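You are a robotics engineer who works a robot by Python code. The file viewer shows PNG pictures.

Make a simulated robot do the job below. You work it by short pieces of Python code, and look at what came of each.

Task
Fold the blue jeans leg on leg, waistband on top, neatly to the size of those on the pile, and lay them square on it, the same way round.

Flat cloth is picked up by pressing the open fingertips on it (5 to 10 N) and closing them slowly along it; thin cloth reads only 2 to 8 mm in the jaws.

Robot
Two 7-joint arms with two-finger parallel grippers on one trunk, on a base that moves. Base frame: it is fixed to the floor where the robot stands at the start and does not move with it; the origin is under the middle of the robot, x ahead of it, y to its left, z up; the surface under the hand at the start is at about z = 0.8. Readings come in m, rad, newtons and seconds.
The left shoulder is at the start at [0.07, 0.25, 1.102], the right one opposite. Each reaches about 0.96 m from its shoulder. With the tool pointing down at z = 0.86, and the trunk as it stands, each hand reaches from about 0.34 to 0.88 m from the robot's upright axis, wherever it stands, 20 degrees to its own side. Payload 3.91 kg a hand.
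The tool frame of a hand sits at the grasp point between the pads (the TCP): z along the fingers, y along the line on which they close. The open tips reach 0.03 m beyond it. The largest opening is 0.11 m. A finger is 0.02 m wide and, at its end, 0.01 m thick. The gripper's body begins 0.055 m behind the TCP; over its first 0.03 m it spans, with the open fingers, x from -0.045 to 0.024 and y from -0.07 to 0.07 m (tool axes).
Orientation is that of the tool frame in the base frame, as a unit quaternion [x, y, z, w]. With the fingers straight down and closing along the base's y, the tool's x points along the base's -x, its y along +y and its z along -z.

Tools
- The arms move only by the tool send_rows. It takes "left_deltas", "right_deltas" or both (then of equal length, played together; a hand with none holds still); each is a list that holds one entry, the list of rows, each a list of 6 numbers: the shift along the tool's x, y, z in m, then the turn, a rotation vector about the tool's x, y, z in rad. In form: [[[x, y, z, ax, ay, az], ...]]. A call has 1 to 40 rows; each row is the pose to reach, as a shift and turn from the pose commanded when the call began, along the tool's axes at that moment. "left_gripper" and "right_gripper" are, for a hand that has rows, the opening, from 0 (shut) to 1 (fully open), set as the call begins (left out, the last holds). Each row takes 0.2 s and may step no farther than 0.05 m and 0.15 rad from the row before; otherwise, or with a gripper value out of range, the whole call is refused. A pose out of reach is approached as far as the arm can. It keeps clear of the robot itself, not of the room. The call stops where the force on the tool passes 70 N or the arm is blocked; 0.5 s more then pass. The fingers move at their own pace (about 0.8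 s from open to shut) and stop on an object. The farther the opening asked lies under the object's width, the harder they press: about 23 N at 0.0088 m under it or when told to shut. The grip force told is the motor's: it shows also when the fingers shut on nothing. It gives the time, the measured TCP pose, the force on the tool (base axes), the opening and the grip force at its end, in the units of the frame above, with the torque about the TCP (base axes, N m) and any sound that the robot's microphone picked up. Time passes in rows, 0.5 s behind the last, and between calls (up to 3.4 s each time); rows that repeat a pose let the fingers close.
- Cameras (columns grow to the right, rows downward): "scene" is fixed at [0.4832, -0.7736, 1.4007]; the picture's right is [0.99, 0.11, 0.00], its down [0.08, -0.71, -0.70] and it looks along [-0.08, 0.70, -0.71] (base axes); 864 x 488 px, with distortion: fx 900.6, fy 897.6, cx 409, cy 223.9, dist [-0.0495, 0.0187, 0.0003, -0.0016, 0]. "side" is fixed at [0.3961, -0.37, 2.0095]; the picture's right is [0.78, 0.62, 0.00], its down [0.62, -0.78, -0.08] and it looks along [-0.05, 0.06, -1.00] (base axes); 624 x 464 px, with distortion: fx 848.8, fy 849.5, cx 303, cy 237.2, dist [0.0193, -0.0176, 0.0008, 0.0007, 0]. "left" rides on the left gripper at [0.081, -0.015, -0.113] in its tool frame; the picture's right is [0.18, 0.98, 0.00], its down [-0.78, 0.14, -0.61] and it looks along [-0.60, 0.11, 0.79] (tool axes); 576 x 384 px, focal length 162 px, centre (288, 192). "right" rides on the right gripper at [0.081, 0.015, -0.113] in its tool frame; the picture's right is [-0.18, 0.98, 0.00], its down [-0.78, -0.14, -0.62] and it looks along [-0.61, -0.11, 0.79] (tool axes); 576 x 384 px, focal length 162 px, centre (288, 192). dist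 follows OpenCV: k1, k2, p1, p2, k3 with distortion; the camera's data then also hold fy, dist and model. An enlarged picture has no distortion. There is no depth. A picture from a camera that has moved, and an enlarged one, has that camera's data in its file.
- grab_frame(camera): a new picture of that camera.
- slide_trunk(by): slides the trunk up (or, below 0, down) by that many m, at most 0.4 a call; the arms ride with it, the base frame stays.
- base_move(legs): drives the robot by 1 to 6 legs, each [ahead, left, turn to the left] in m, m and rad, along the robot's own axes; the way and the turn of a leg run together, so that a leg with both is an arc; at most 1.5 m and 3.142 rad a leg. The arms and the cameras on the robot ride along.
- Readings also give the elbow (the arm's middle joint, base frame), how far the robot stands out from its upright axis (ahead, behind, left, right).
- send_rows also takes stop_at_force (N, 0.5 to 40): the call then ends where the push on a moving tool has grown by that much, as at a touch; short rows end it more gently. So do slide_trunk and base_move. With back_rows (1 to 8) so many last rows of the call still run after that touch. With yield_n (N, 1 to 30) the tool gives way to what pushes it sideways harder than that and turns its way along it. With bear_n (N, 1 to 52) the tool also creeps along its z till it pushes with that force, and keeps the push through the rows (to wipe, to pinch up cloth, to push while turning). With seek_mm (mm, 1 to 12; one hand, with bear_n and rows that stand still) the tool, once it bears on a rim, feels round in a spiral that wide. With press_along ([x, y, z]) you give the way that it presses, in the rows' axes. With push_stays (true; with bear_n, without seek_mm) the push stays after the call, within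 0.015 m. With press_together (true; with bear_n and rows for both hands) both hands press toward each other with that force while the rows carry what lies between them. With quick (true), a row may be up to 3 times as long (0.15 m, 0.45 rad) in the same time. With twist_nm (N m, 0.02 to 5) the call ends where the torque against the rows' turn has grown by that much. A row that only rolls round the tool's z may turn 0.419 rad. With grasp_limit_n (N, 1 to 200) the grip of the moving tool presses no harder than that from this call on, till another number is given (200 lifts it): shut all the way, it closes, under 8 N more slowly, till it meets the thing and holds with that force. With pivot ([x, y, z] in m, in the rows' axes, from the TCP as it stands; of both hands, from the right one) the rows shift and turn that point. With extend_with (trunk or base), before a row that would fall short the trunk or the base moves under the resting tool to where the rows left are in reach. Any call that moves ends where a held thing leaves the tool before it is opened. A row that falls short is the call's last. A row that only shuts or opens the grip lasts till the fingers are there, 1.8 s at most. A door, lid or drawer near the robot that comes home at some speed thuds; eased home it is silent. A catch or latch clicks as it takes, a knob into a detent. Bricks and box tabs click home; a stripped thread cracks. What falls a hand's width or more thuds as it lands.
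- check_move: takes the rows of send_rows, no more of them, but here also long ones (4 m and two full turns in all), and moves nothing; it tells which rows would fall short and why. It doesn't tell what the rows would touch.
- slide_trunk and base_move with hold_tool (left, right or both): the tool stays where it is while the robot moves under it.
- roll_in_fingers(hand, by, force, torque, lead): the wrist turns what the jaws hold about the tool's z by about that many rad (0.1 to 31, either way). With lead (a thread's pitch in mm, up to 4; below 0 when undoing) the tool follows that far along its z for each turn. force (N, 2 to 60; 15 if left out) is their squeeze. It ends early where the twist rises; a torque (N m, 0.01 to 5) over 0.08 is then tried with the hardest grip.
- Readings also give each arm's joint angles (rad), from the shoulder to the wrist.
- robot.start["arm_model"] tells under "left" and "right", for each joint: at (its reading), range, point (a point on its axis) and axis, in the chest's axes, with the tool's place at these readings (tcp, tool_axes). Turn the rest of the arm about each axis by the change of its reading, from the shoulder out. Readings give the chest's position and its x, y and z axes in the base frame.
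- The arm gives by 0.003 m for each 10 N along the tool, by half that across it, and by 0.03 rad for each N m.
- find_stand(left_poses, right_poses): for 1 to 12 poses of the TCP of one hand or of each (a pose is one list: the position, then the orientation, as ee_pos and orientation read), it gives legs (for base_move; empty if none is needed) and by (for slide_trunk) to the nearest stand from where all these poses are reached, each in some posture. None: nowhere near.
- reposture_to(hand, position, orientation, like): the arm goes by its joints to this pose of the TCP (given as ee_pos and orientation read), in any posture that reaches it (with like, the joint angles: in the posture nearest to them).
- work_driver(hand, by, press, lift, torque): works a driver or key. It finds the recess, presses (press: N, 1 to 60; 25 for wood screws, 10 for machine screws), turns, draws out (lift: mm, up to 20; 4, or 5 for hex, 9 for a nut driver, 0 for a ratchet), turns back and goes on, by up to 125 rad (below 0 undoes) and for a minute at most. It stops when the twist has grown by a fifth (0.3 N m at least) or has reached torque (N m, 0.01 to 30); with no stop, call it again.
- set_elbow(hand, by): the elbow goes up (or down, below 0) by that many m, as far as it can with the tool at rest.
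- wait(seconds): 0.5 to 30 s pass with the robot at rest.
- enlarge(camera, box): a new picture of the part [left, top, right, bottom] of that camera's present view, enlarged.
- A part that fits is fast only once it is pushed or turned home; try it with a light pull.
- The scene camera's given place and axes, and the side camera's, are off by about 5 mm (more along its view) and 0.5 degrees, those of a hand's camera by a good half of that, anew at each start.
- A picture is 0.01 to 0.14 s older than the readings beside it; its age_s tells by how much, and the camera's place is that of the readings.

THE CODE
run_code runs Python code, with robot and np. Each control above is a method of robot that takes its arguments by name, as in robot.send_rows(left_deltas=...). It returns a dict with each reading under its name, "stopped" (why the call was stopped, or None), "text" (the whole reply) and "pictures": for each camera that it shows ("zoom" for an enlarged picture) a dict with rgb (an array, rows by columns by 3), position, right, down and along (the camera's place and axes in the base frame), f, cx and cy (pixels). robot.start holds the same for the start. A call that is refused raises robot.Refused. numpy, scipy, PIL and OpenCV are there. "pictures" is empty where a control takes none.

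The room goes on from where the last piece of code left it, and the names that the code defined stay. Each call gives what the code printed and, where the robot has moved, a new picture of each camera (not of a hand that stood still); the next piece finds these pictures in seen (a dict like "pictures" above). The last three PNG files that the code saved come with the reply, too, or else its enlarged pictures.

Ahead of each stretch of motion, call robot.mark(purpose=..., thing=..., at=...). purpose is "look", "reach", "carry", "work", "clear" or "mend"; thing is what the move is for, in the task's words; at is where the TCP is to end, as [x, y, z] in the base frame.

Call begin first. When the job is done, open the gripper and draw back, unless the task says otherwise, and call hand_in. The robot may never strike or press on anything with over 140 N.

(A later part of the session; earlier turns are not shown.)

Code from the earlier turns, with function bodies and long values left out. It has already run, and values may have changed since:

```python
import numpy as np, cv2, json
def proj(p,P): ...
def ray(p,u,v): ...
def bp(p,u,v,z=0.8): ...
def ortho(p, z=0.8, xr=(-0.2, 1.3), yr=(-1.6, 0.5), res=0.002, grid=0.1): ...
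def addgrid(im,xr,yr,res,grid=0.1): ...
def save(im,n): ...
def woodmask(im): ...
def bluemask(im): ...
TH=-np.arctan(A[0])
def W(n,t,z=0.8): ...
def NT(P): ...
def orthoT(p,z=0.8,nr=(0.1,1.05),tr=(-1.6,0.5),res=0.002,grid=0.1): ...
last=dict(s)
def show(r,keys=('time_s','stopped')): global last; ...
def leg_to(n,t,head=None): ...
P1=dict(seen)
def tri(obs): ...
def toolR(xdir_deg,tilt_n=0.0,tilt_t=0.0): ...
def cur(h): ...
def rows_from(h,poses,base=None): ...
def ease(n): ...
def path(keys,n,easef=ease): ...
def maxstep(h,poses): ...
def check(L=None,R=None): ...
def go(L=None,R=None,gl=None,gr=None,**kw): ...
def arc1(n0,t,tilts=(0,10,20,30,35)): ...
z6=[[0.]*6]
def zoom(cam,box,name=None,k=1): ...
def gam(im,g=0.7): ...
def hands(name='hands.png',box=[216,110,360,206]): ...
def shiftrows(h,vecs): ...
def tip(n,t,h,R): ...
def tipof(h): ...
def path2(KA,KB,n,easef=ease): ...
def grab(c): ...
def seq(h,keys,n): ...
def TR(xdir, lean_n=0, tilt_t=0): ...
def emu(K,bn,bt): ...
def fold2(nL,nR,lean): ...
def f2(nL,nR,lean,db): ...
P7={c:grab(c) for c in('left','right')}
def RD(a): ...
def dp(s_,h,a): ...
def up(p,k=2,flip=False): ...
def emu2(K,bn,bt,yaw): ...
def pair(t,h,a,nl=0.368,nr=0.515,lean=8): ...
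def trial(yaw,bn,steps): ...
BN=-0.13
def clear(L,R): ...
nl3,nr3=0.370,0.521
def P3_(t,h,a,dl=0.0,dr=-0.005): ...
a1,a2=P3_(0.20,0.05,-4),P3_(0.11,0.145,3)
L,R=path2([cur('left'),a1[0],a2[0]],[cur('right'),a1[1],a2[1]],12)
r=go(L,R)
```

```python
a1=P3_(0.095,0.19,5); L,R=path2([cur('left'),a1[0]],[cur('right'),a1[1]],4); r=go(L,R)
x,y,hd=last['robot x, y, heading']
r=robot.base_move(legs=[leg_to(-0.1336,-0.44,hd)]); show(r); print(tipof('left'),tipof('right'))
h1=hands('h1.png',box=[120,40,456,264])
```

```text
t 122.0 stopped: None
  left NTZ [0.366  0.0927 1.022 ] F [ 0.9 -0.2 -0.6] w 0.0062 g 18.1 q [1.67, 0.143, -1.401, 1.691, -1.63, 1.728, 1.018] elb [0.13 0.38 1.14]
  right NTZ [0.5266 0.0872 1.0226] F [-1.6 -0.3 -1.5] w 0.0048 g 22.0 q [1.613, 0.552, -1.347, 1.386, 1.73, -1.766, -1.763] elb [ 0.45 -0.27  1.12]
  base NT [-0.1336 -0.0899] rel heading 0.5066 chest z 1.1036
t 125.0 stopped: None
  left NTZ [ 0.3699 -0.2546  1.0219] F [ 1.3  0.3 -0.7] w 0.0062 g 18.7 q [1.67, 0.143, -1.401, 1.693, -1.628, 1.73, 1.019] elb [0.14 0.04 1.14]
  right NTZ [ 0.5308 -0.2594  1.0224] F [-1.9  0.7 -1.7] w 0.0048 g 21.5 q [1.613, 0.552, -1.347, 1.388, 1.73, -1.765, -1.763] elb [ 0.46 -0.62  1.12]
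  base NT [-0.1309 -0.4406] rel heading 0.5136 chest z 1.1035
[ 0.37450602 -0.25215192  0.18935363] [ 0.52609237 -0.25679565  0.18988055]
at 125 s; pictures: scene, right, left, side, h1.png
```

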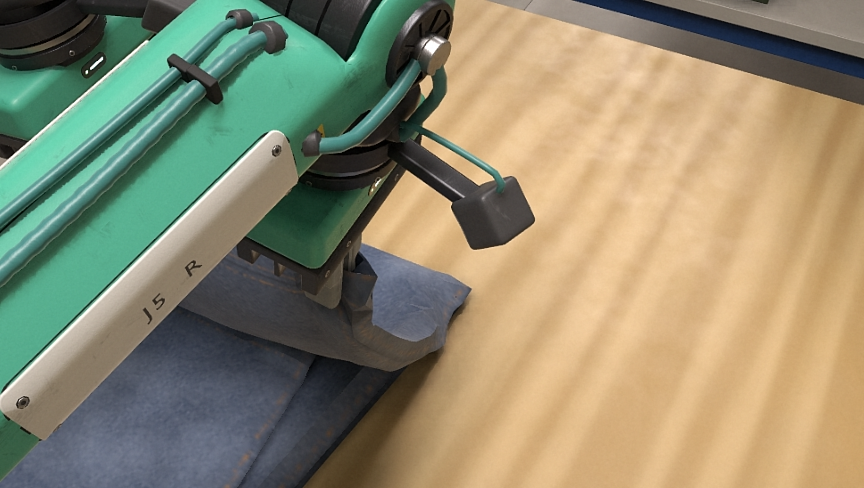

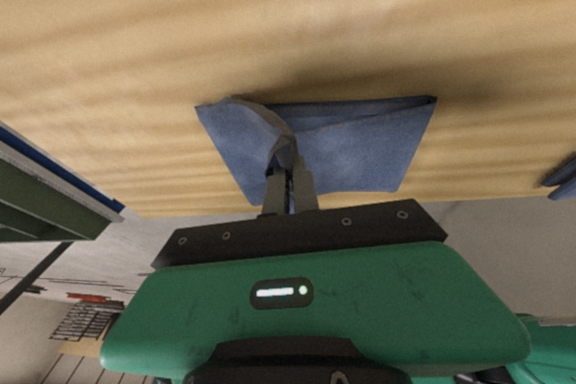

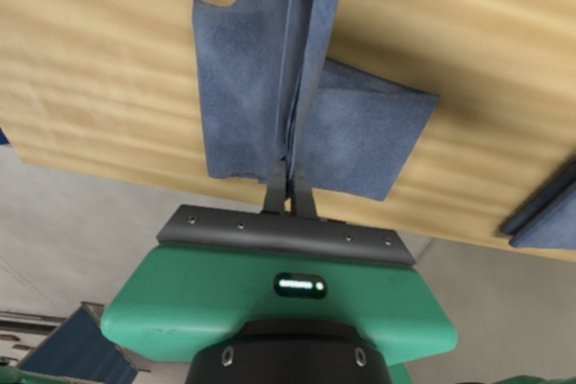

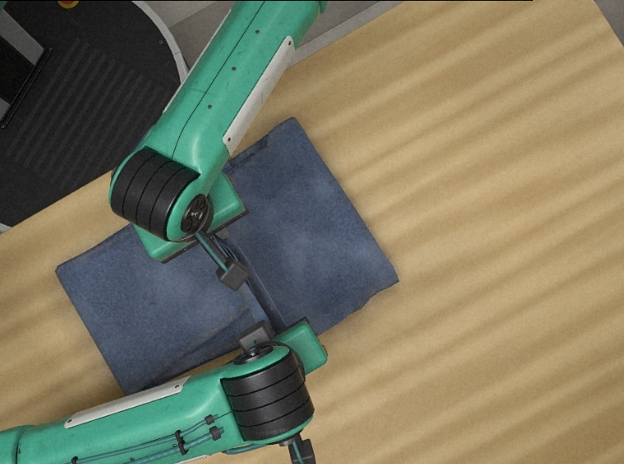

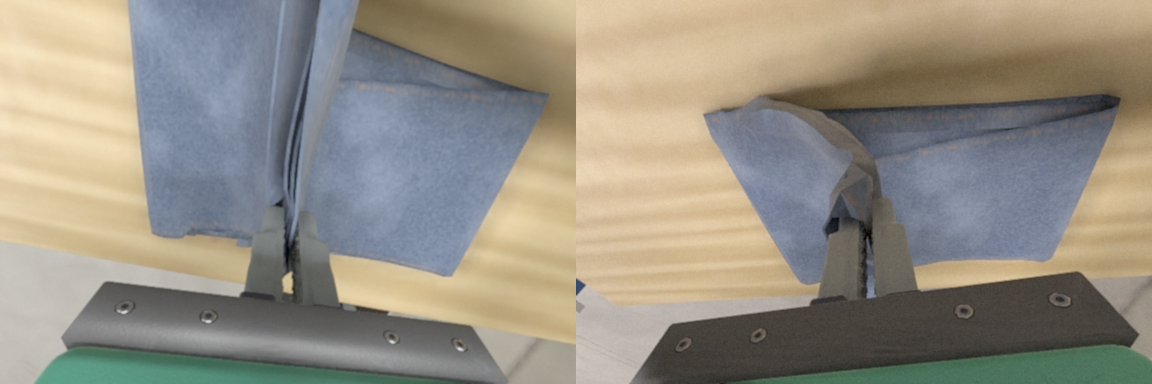

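```python
a1,a2=P3_(-0.345,0.125,11,dr=-0.003),P3_(-0.425,0.045,15,dr=-0.003)
L,R=path2([cur('left'),a1[0],a2[0]],[cur('right'),a1[1],a2[1]],13)
c=check(L,R)
if 'every row' in c['text']:
    r=go(L,R); print(tipof('left'),tipof('right'))
    hands(box=[120,40,456,264])
    z=zoom('side',[30,110,400,420]); kw=dict(nr=(0.2,0.62),tr=(-0.56,-0.04),res=0.0006,grid=0.05); save(gam(orthoT(z,z=0.825,**kw)),'o.png')
```

```text
every row is in reach
t 128.1 stopped: None
  left NTZ [ 0.3653 -0.4333  0.877 ] F [0.3 0.3 0.2] w 0.0062 g 17.7 q [1.552, -0.321, -1.665, 1.477, -1.812, 1.686, 1.265] elb [ 0.21 -0.13  1.09]
  right NTZ [ 0.5258 -0.4359  0.8765] F [-1.5  1.9 -1. ] w 0.005 g 22.5 q [1.293, 1.068, -1.316, 1.785, 1.677, -1.417, -1.969] elb [ 0.4  -0.82  1.05]
  base NT [-0.131  -0.4408] rel heading 0.5136 chest z 1.1034
[ 0.36997453 -0.42551215  0.04539319] [ 0.52114805 -0.42807729  0.04489942]
at 128 s; pictures: scene, right, left, side, hands.png, o.png
```

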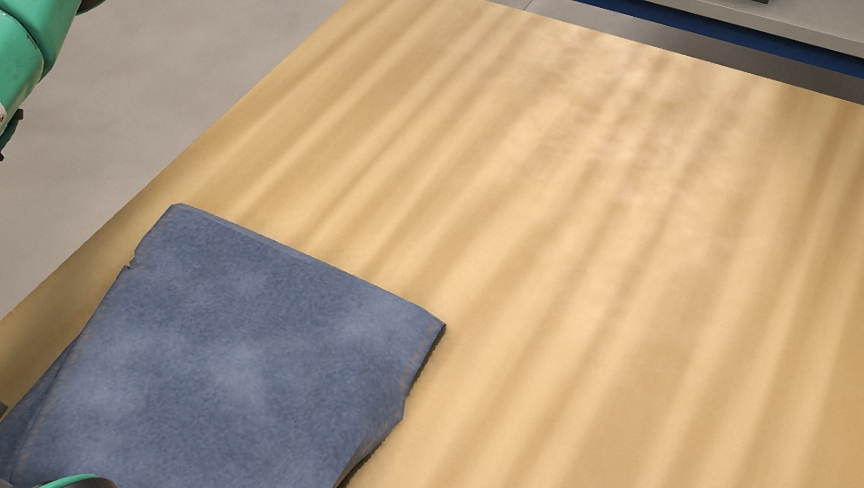

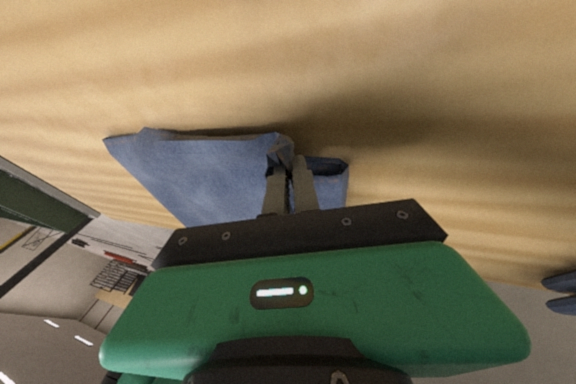

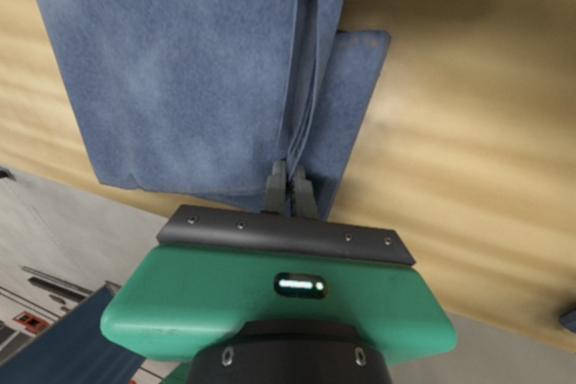

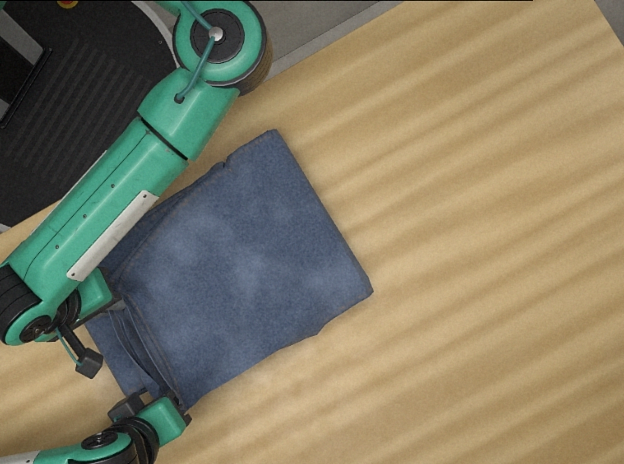

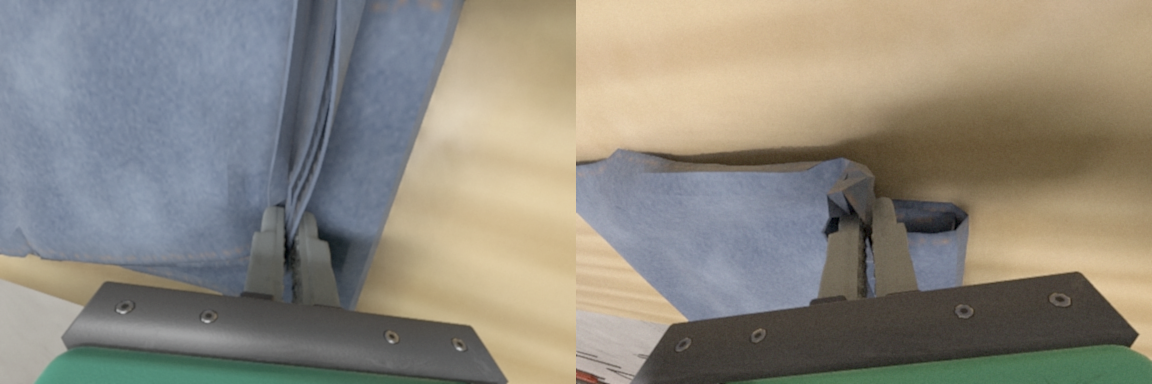

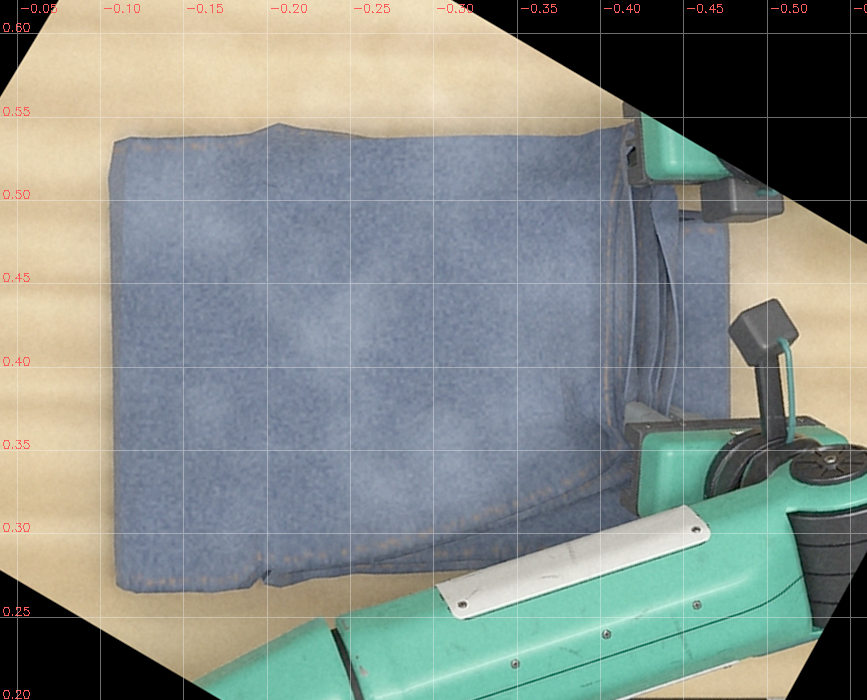

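```python
L,R=path2([cur('left'),tip(nl3,-0.439,0.028,TR(0,9,13))],[cur('right'),tip(nr3,-0.442,0.024,TR(0,-9,13))],4); r=go(L,R)
robot.mark(purpose='clear',thing='blue jeans, waistband',at=[float(v) for v in W(0.521,-0.52,0.89)])
L,R=path2([cur('left'),tip(nl3,-0.441,0.032,TR(0,9,-3))],[cur('right'),tip(nr3,-0.444,0.028,TR(0,-9,-3))],5); r=go(L,R,gl=0.55,gr=0.55); print(tipof('left'),tipof('right'))
hands(box=[198,90,378,210])
z=zoom('side',[30,230,270,440]); save(gam(cv2.resize(z['rgb'],None,fx=1.5,fy=1.5)),'z1.png')
```

```text
t 129.4 stopped: None
  left NTZ [ 0.3649 -0.4453  0.8608] F [1.4 0.9 1.1] w 0.0063 g 18.7 q [1.52, -0.335, -1.679, 1.463, -1.833, 1.642, 1.274] elb [ 0.21 -0.14  1.08]
  right NTZ [ 0.5249 -0.4483  0.8562] F [-2.   2.3 -0.5] w 0.005 g 22.8 q [1.267, 1.079, -1.332, 1.78, 1.655, -1.419, -1.974] elb [ 0.4  -0.83  1.04]
  base NT [-0.1311 -0.4407] rel heading 0.5136 chest z 1.1034
t 131.6 stopped: None
  left NTZ [ 0.3654 -0.4394  0.8639] F [ 0.5 -0.2  0.1] w 0.0608 g 0.1 q [1.445, -0.194, -1.59, 1.566, -1.833, 1.475, 1.257] elb [ 0.19 -0.08  1.05]
  right NTZ [ 0.5263 -0.4424  0.8616] F [-1.  -0.4  0.5] w 0.06 g 0.0 q [1.375, 0.951, -1.435, 1.719, 1.581, -1.662, -1.864] elb [ 0.42 -0.78  1.06]
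  base NT [-0.1311 -0.4407] rel heading 0.5136 chest z 1.104
[ 0.37010513 -0.44091864  0.0313025 ] [ 0.52164724 -0.44407913  0.02900384]
at 132 s; pictures: scene, right, left, side, hands.png, z1.png
```

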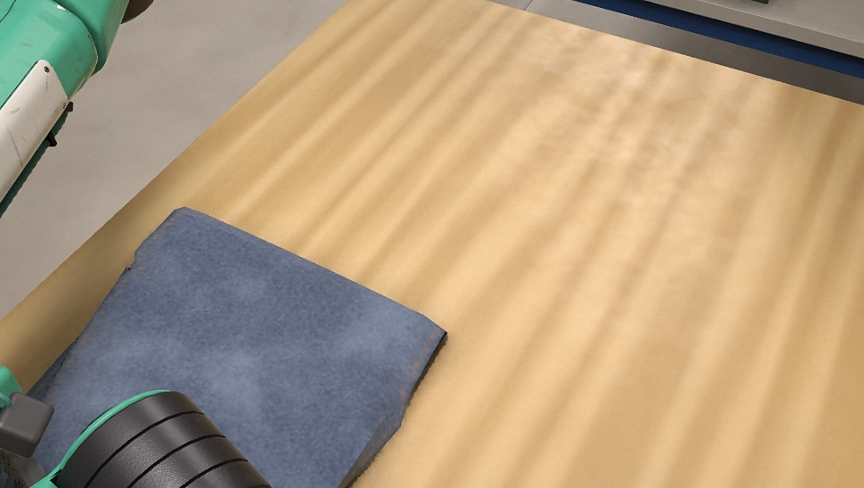

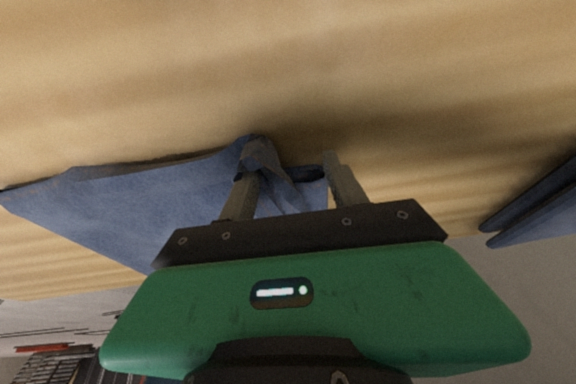

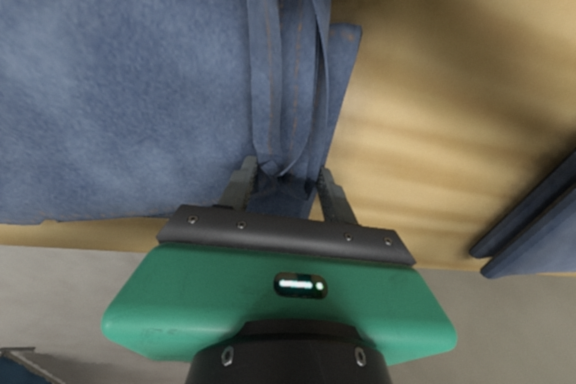

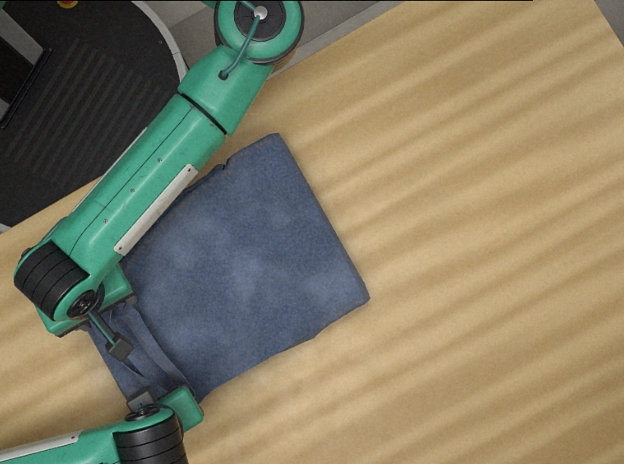

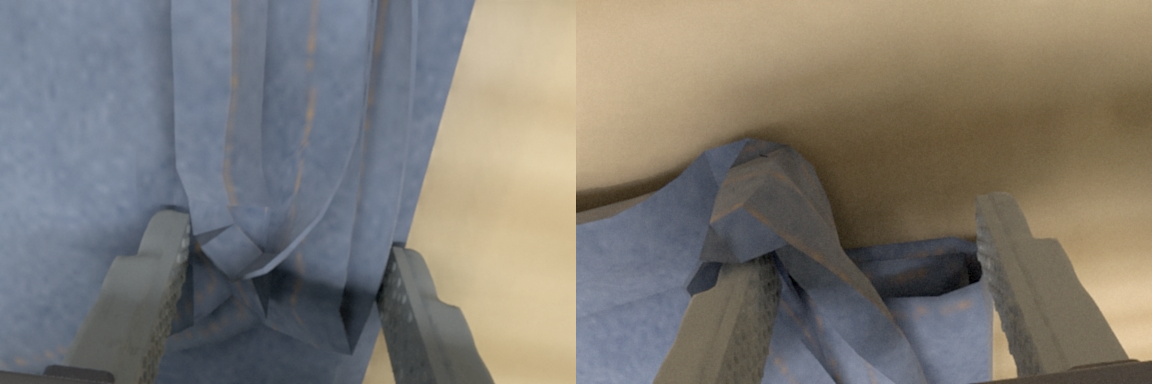

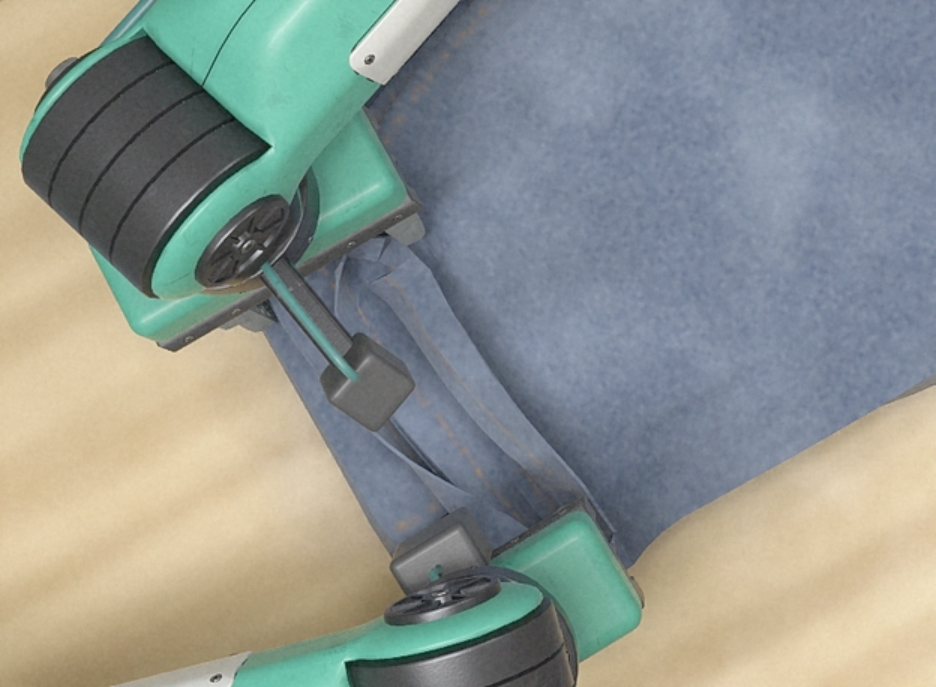

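```python
A,B=TR(0,9,-3),TR(0,-9,-3)
L=seq('left',[tip(nl3,-0.434,0.028,A),tip(nl3,-0.436,0.0215,A),tip(nl3,-0.47,0.0235,A),tip(nl3,-0.51,0.028,A),tip(nl3-0.005,-0.515,0.06,A)],16)
Rr=seq('right',[tip(nr3+0.002,-0.444,0.07,B),tip(nr3+0.008,-0.42,0.075,B)],7); Rr=Rr+[Rr[-1]]*9
print(clear(L,Rr)); c=check(L,Rr)
if 'every row' in c['text']:
    r=go(L,Rr); print(tipof('left'),tipof('right'))
    hands(box=[170,70,410,230])
    z=zoom('side',[30,230,270,440]); save(gam(cv2.resize(z['rgb'],None,fx=1.5,fy=1.5)),'z1.png')
```

```text
0.023
every row is in reach
t 135.2 stopped: None
  left NTZ [ 0.3597 -0.5135  0.8924] F [ 0.   0.2 -0.2] w 0.0606 g 0.1 q [1.475, -0.363, -1.553, 1.457, -1.808, 1.517, 1.311] elb [ 0.21 -0.15  1.07]
  right NTZ [ 0.5337 -0.4184  0.9071] F [-0.4  0.3  0.1] w 0.0601 g 0.0 q [1.435, 0.89, -1.395, 1.672, 1.621, -1.744, -1.834] elb [ 0.43 -0.76  1.07]
  base NT [-0.1311 -0.4407] rel heading 0.5136 chest z 1.104
[ 0.36437977 -0.51515332  0.05981204] [ 0.52911622 -0.42006528  0.07450389]
at 135 s; pictures: scene, right, left, side, hands.png, z1.png
```

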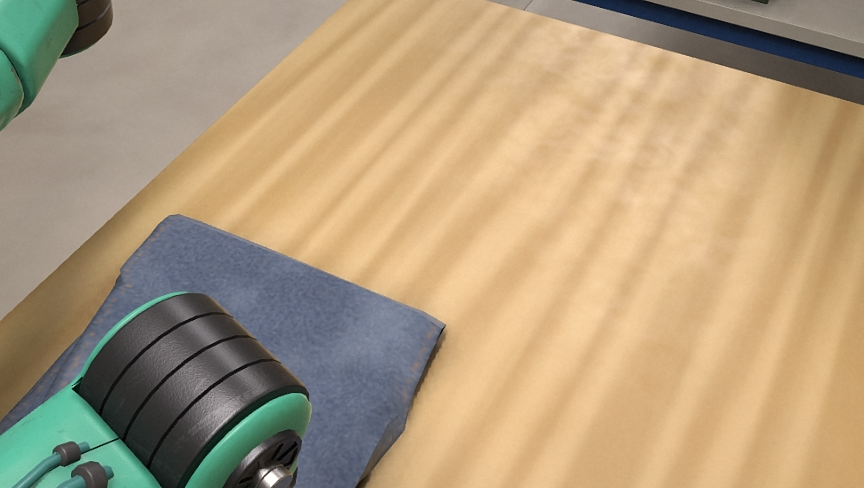

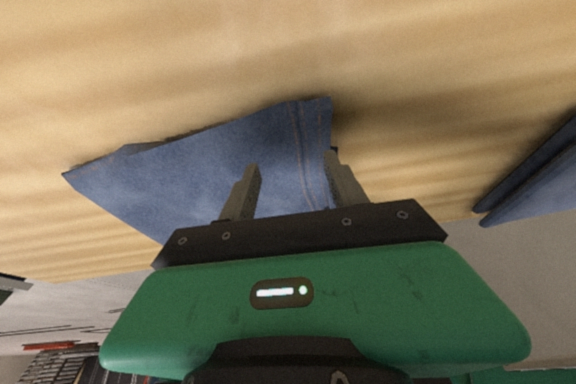

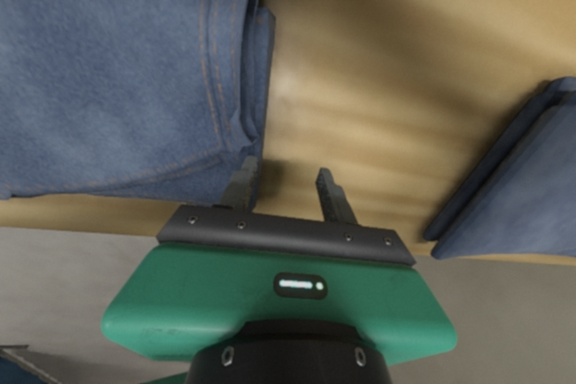

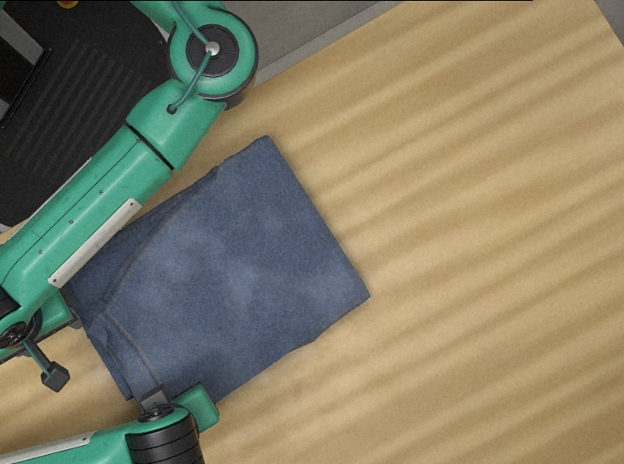

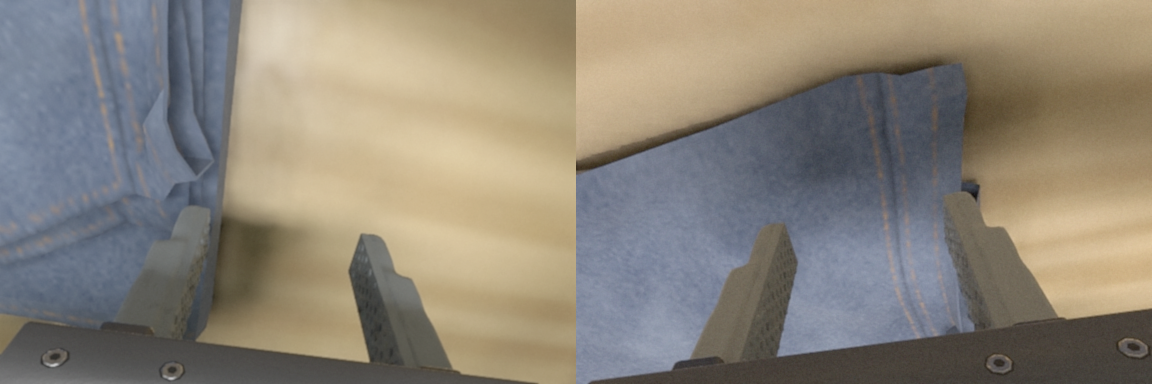

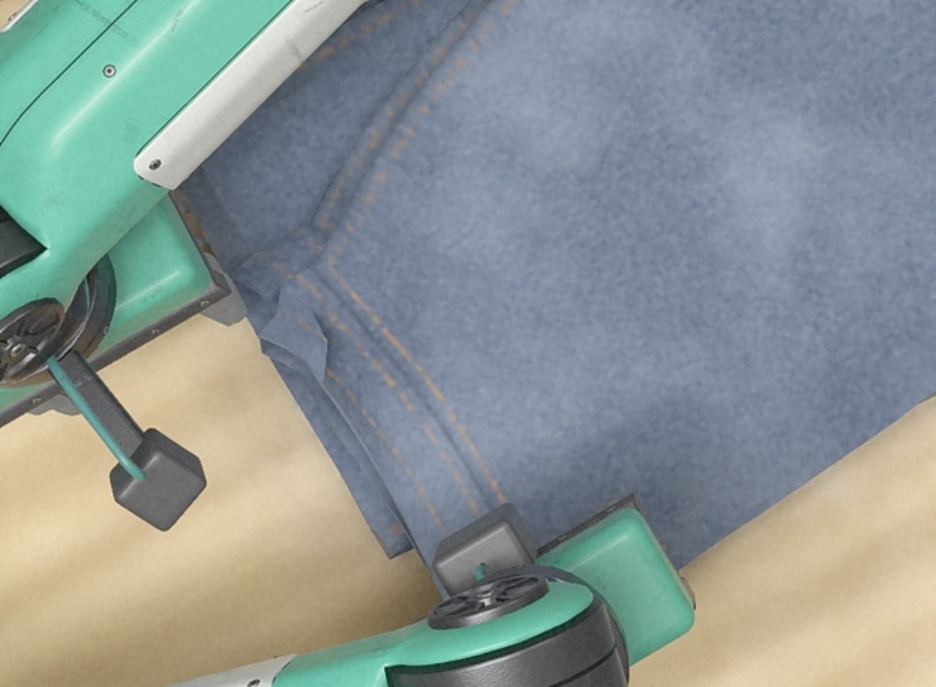

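```python
z=zoom('side',[30,110,400,440]); kw=dict(nr=(0.2,0.62),tr=(-0.56,-0.04),res=0.0006,grid=0.05); save(gam(orthoT(z,z=0.822,**kw)),'o.png')
zl=zoom('left',[170,0,350,210]); zr=zoom('right',[240,70,420,220])
a=orthoT(zl,z=0.82,nr=(0.26,0.57),tr=(-0.54,-0.36),res=0.0004,grid=0.02)
b=orthoT(zr,z=0.815,nr=(0.26,0.57),tr=(-0.54,-0.36),res=0.0004,grid=0.02)
save(gam(np.hstack([a,b[:a.shape[0]]])),'o2.png')
z=zoom('left',[205,95,295,175]); save(gam(cv2.resize(z['rgb'],None,fx=1.5,fy=1.5)),'z1.png')
```

```text
at 135 s; pictures: o.png, o2.png, z1.png
```

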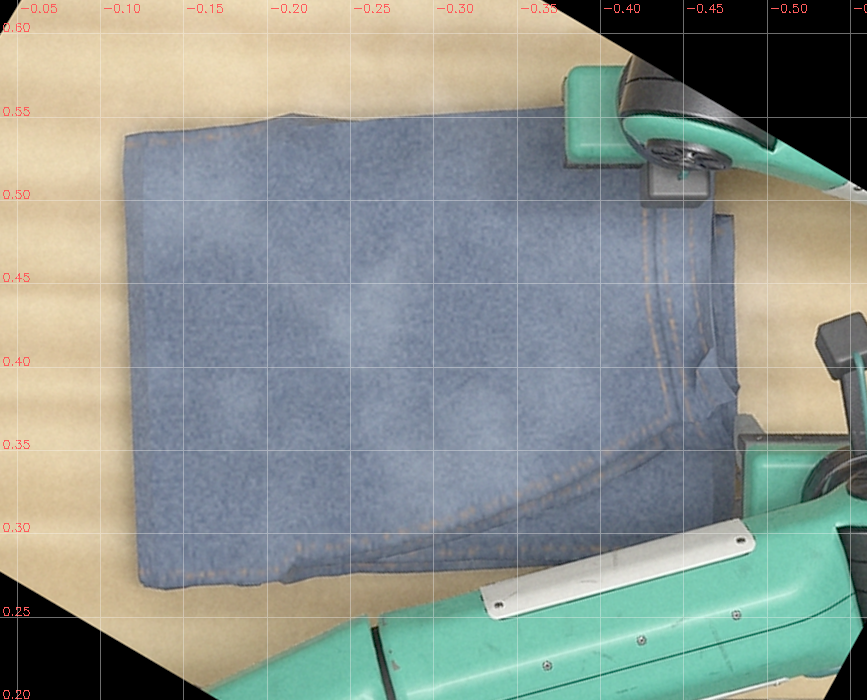

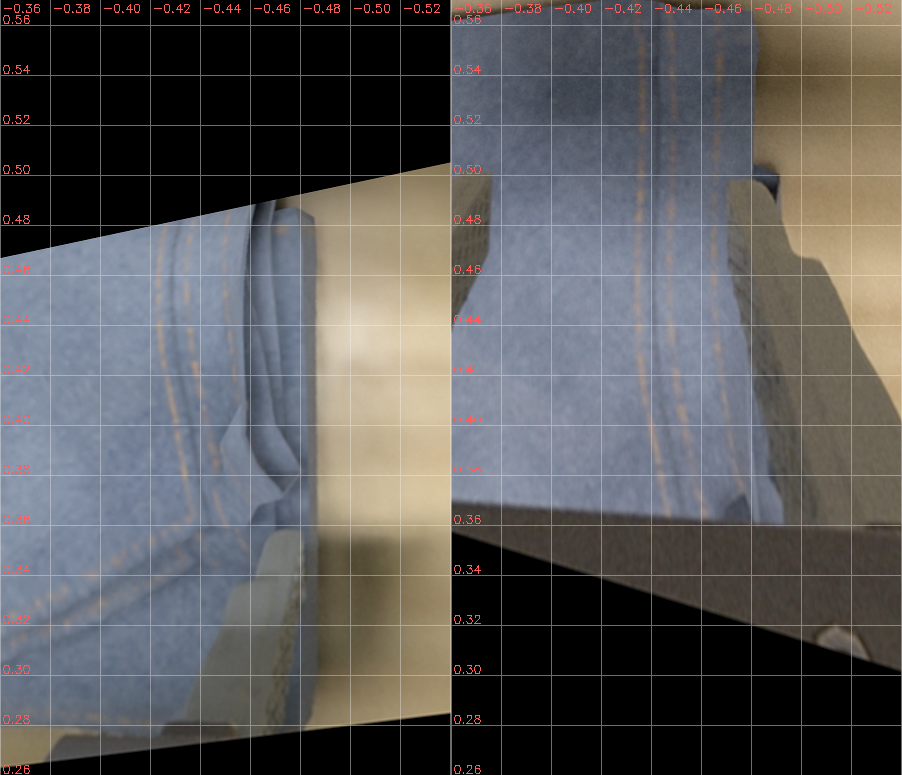

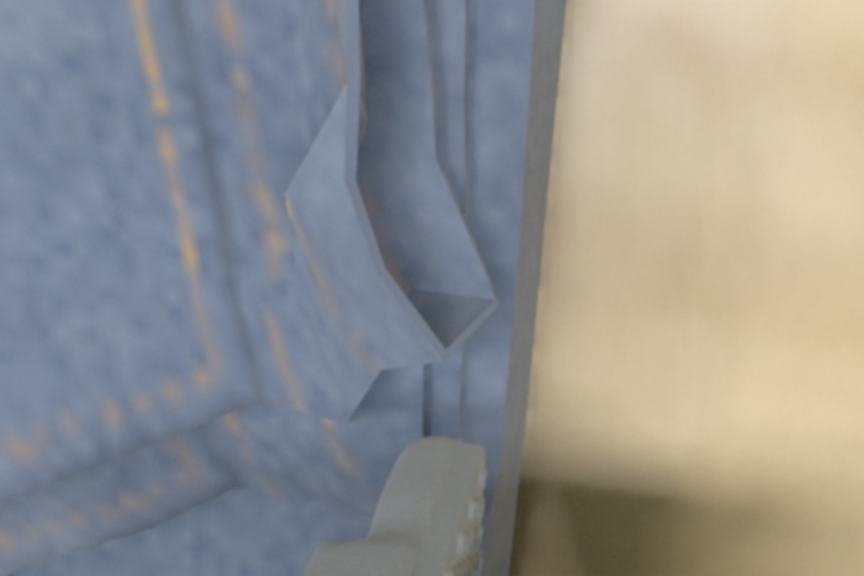

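```python
p=P1['right']
for u,v in ((0,174),(70,222),(143,268)): print('table right edge',np.round(NT(bp(p,u,v,0.8)),3))
zp1=P1['right']
save(gam(orthoT(zp1,z=0.85,nr=(0.18,0.58),tr=(-1.25,-0.73),res=0.0006,grid=0.05)),'o.png')
save(cv2.resize(grab('left')['rgb'],None,fx=2,fy=2),'l.png')
def GL(t,h,a,n=0.315): return tip(n,t,h,TR(0,9,a))
def GR(t,h,a,n=0.472): return tip(n,t,h,TR(0,-9,a))
for b0 in(-0.44,-0.58,-0.62):
    KL=emu2([GL(-0.46,0.05,12.5),GL(-0.46,0.005,12.5),GL(-0.53,0.13,25,0.275)],BN,b0,29.4)+emu2([GL(-1.12,0.07,15,0.275),GL(-1.20,0.08,0,0.275)],BN,b0-0.55,29.4)
    KR=emu2([GR(-0.465,0.05,17),GR(-0.465,0.008,17),GR(-0.535,0.13,25,0.432)],BN,b0,29.4)+emu2([GR(-1.12,0.07,15,0.432),GR(-1.20,0.08,0,0.432)],BN,b0-0.55,29.4)
    print(b0,clear(KL,KR),end=' '); check(KL,KR)
```

```text
table right edge [ 0.354 -1.483  0.8  ]
table right edge [ 0.539 -1.488  0.8  ]
table right edge [ 0.848 -1.47   0.8  ]
-0.44 0.028 left hand would fall short: row 3, 4, 5 (row 3: joint 2 at its end (1 is at the shoulder); short by 0.111 m and 0.157 rad; no clear posture reaches the last pose from here; it does with the base -0.141 m ahead and -0.141 to the left; with extend_with the robot looks for a place from which the rows are in reach)
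-0.58 0.028 every row is in reach
-0.62 0.028 every row is in reach
at 135 s; pictures: scene, side, o.png, l.png
```

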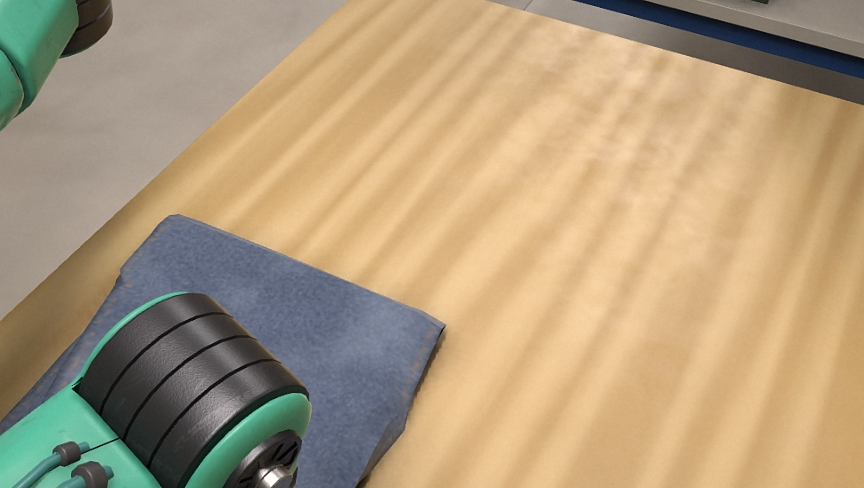

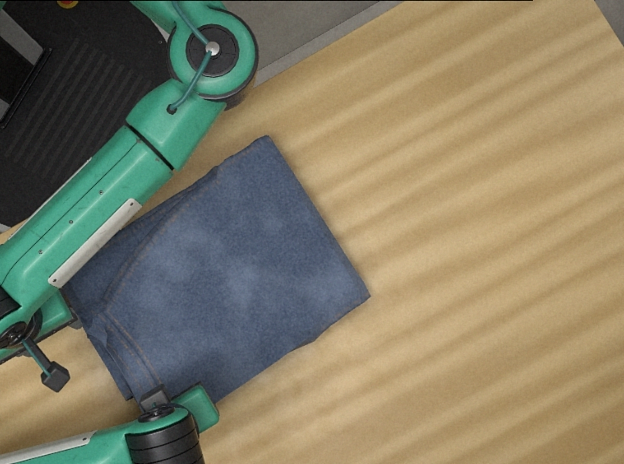

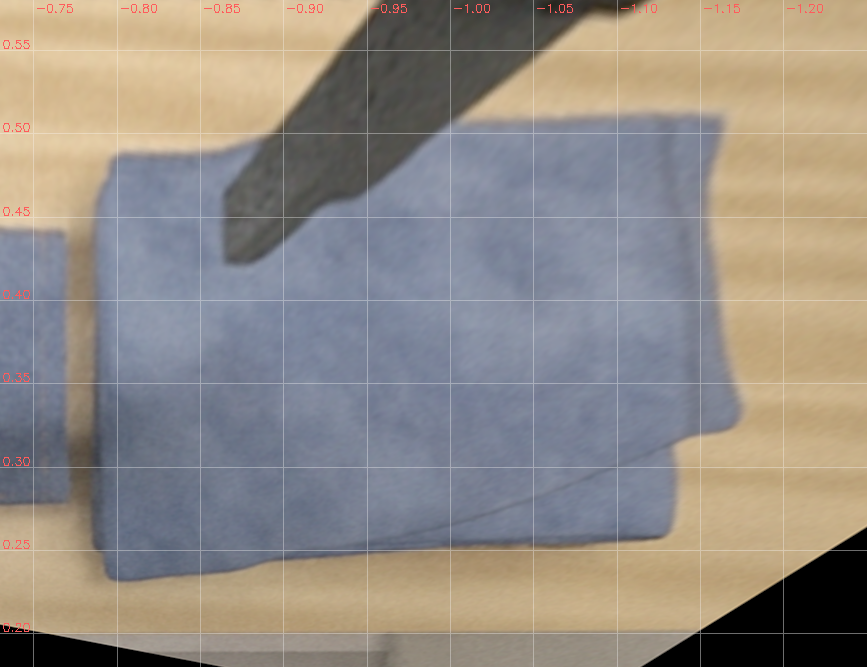

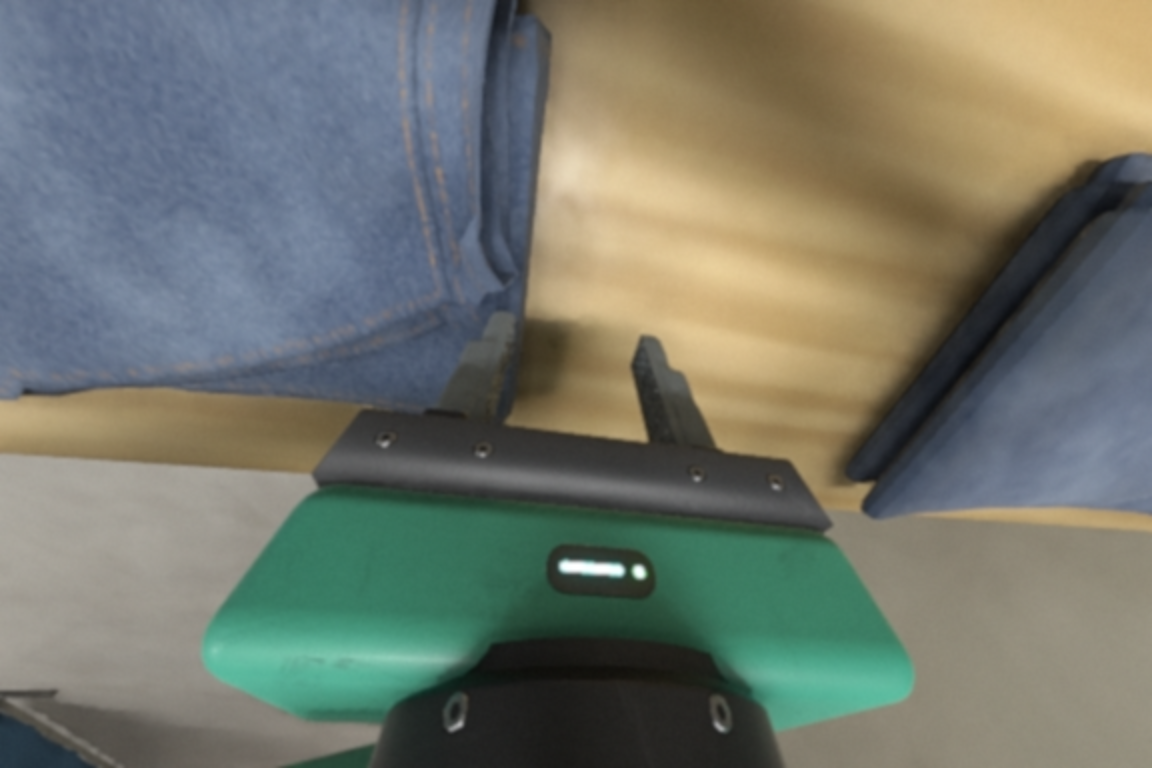

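```python
save(cv2.resize(P1['right']['rgb'],None,fx=2,fy=2,interpolation=cv2.INTER_CUBIC),'a.png')
save(orthoT(P1['right'],z=0.0,nr=(-0.5,1.1),tr=(-2.2,-0.6),res=0.002),'b.png')
pr=grab('right'); save(cv2.resize(gam(pr['rgb']),None,fx=2,fy=2,interpolation=cv2.INTER_CUBIC),'c.png')
```

```text
at 135 s; pictures: a.png, b.png, c.png
```

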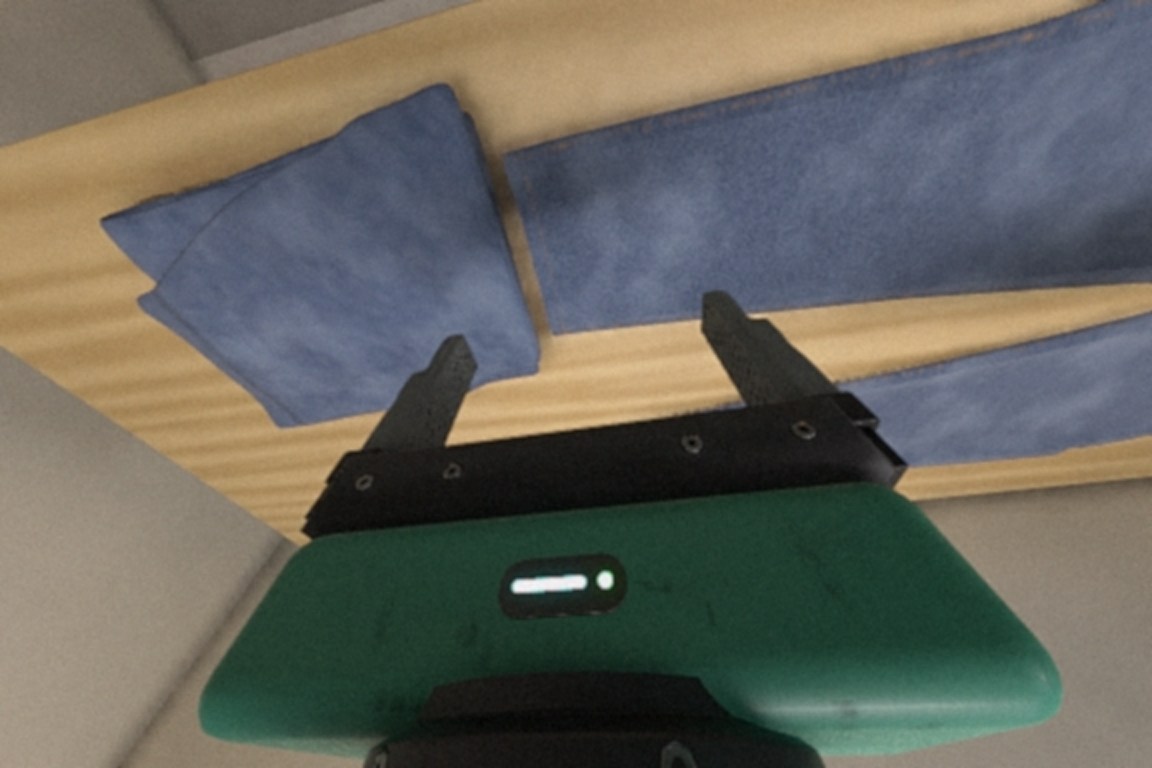

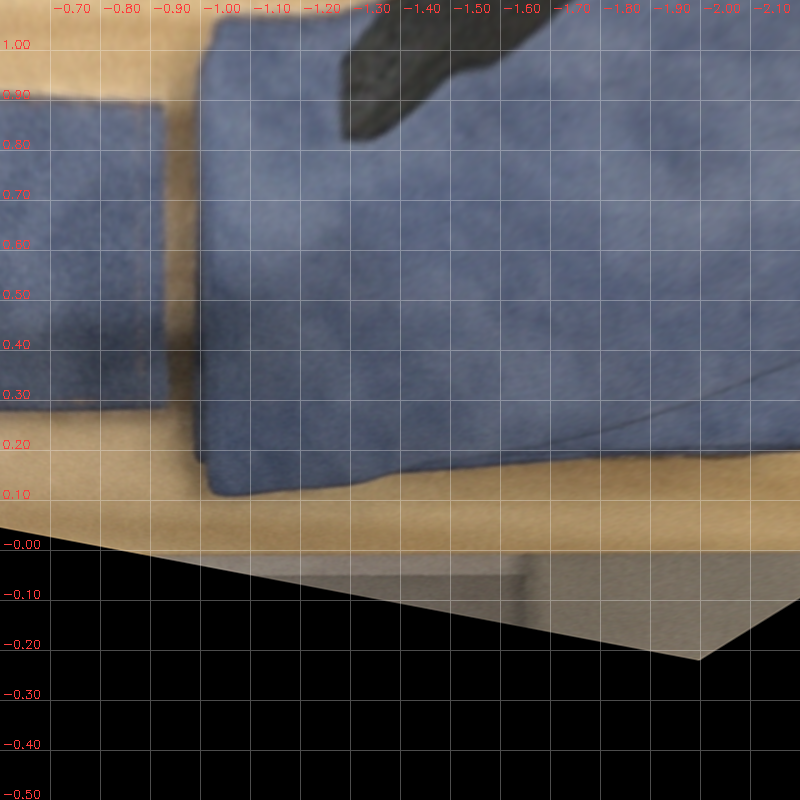

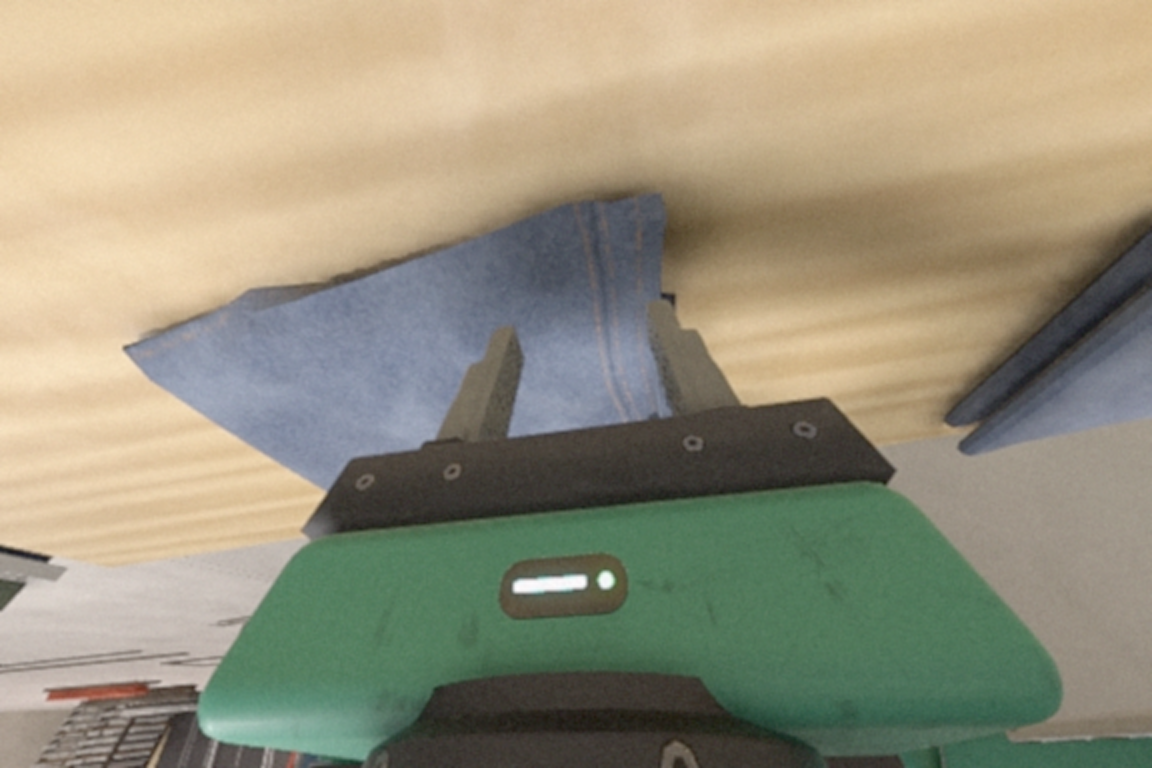

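```python
def hit_n(p,u,v,n=0.96):
    d=NT(ray(p,u,v)); o=NT(p['position']); return np.round(o+d*(n-o[0])/d[0],3)
print('corner',hit_n(P1['right'],140,273),hit_n(P1['right'],100,327),hit_n(P1['right'],62,383))
print('foot P1',np.round(NT(bp(P1['right'],97,30,0)),3),np.round(NT(bp(P1['right'],77,3,0)),3))
print('foot P7',np.round(NT(bp(P7['right'],80,44,0)),3),np.round(NT(bp(P7['right'],45,5,0)),3))
def elbow(side,bn,bt,yaw,wr):
    a=np.radians(yaw); f=np.array([np.cos(a),np.sin(a)]); l=np.array([-f[1],f[0]]); s_=np.array([bn,bt])+0.07*f+side*0.25*l
    d=np.array(wr)-s_; D=np.linalg.norm(d); A=np.arccos(np.clip((0.40**2+D*D-0.371**2)/(2*0.4*D),-1,1)); th=np.arctan2(d[1],d[0])+side*A
    return np.round(s_+0.4*np.array([np.cos(th),np.sin(th)]),3),round(D,3),round(np.degrees(th)-yaw,1)
print('now model',elbow(-1,-0.131,-0.44,29.4,(0.563,-0.408)),NT(last['right_elbow']))
for bn,bt,yw in((-0.13,-1.15,29.4),(-0.2,-1.15,29.4),(-0.25,-1.1,15),(-0.25,-1.05,10)):
    print(bn,bt,yw,[elbow(-1,bn,bt,yw,(0.467,t)) for t in(-1.17,-1.22)],[elbow(1,bn,bt,yw,(0.24,t)) for t in(-1.17,-1.22)])
```

```text
corner [ 0.96  -1.616  0.756] [ 0.96  -1.623  0.974] [ 0.96  -1.614  1.122]
foot P1 [-0.048 -1.639  0.   ] [-0.143 -1.65   0.   ]
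foot P7 [ 0.063 -1.645  0.   ] [-0.057 -1.664  0.   ]
now model (array([ 0.431, -0.755]), np.float64(0.554), np.float64(-48.5)) [ 0.43220074 -0.75522986  1.07      ]
-0.13 -1.15 29.4 [(array([ 0.399, -1.535]), np.float64(0.444), np.float64(-59.6)), (array([ 0.37 , -1.578]), np.float64(0.429), np.float64(-67.1))] [(array([ 0.197, -0.802]), np.float64(0.51), np.float64(-15.5)), (array([ 0.205, -0.851]), np.float64(0.539), np.float64(-22.6))]
-0.2 -1.15 29.4 [(array([ 0.339, -1.518]), np.float64(0.51), np.float64(-56.9)), (array([ 0.315, -1.558]), np.float64(0.496), np.float64(-63.6))] [(array([ 0.13 , -0.816]), np.float64(0.571), np.float64(-17.6)), (array([ 0.137, -0.864]), np.float64(0.596), np.float64(-24.5))]
-0.25 -1.1 15 [(array([ 0.253, -1.473]), np.float64(0.604), np.float64(-37.0)), (array([ 0.236, -1.51 ]), np.float64(0.594), np.float64(-42.9))] [(array([ 0.152, -0.81 ]), np.float64(0.588), np.float64(-10.6)), (array([ 0.152, -0.859]), np.float64(0.618), np.float64(-17.7))]
-0.25 -1.05 10 [(array([ 0.226, -1.452]), np.float64(0.615), np.float64(-34.8)), (array([ 0.208, -1.486]), np.float64(0.608), np.float64(-40.2))] [(array([ 0.175, -0.805]), np.float64(0.599), np.float64(-11.9)), (array([ 0.17 , -0.856]), np.float64(0.632), np.float64(-19.2))]
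at 135 s; pictures: none, as the robot has not moved
```

```python
print([elbow(-1,-0.25,-1.07,15,(0.467,t)) for t in(-1.17,-1.22)],[elbow(1,-0.25,-1.07,15,(0.24,t)) for t in(-1.17,-1.22)])
robot.mark(purpose='reach',thing='folded blue jeans, waistband end',at=[float(v) for v in W(0.476,-0.475,0.84)])
r=robot.base_move(legs=[leg_to(-0.25,-0.50,TH+np.radians(15))],hold_tool='both'); show(r)
gLt,gRt=-0.4625,-0.4655
KL=[cur('left'),GL(gLt,0.05,12.5)]; KR=[cur('right'),GR(gRt,0.055,17)]
L,R=path2(KL,KR,8); print(clear(L,R),maxstep('left',L),maxstep('right',R))
c=check(L,R)
if 'every row' in c['text']:
    r=go(L,R,gl=0.5,gr=0.58); print(tipof('left'),tipof('right'))
    zl=zoom('left',[198,70,378,200]); zr=zoom('right',[198,70,378,200])
    a=orthoT(zl,z=0.81,nr=(0.25,0.43),tr=(-0.54,-0.38),res=0.0003,grid=0.02)
    b=orthoT(zr,z=0.81,nr=(0.40,0.58),tr=(-0.54,-0.38),res=0.0003,grid=0.02)
    save(gam(np.hstack([a,b[:a.shape[0]]])),'o.png')
```

```text
[(array([ 0.243, -1.466]), np.float64(0.598), np.float64(-40.6)), (array([ 0.224, -1.501]), np.float64(0.589), np.float64(-46.2))] [(array([ 0.153, -0.809]), np.float64(0.605), np.float64(-14.9)), (array([ 0.15, -0.86]), np.float64(0.636), np.float64(-22.1))]
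t 138.6 stopped: None
  left NTZ [ 0.3563 -0.5131  0.8934] F [ 0.   0.  -0.2] w 0.0606 g 0.0 q [1.473, -0.054, -1.513, 1.321, -1.794, 1.485, 1.117] elb [ 0.15 -0.18  1.06]
  right NTZ [ 0.5293 -0.4191  0.9086] F [-0.2  0.5 -0.4] w 0.0601 g 0.2 q [1.522, 0.098, -1.45, 0.567, 1.515, -1.745, -2.395] elb [ 0.27 -0.64  1.08]
  base NT [-0.2508 -0.4985] rel heading 0.2616 chest z 1.1039
0.029 (np.float64(0.0136), 0.058) (np.float64(0.0166), 0.073)
every row is in reach
t 141.3 stopped: None
  left NTZ [ 0.3118 -0.4698  0.8808] F [-0.4  0.1 -0.5] w 0.0546 g 0.0 q [1.527, -0.021, -1.63, 1.477, -1.826, 1.658, 1.215] elb [ 0.15 -0.16  1.08]
  right NTZ [ 0.4793 -0.4738  0.8848] F [ 0.1  0.1 -0.7] w 0.0641 g 0.1 q [1.346, 0.503, -1.269, 1.182, 1.623, -1.539, -2.255] elb [ 0.27 -0.8   1.03]
  base NT [-0.2506 -0.4986] rel heading 0.2616 chest z 1.1039
[ 0.31652586 -0.46350691  0.04886085] [ 0.47469236 -0.46512526  0.05345356]
at 141 s; pictures: scene, right, left, side, o.png
```

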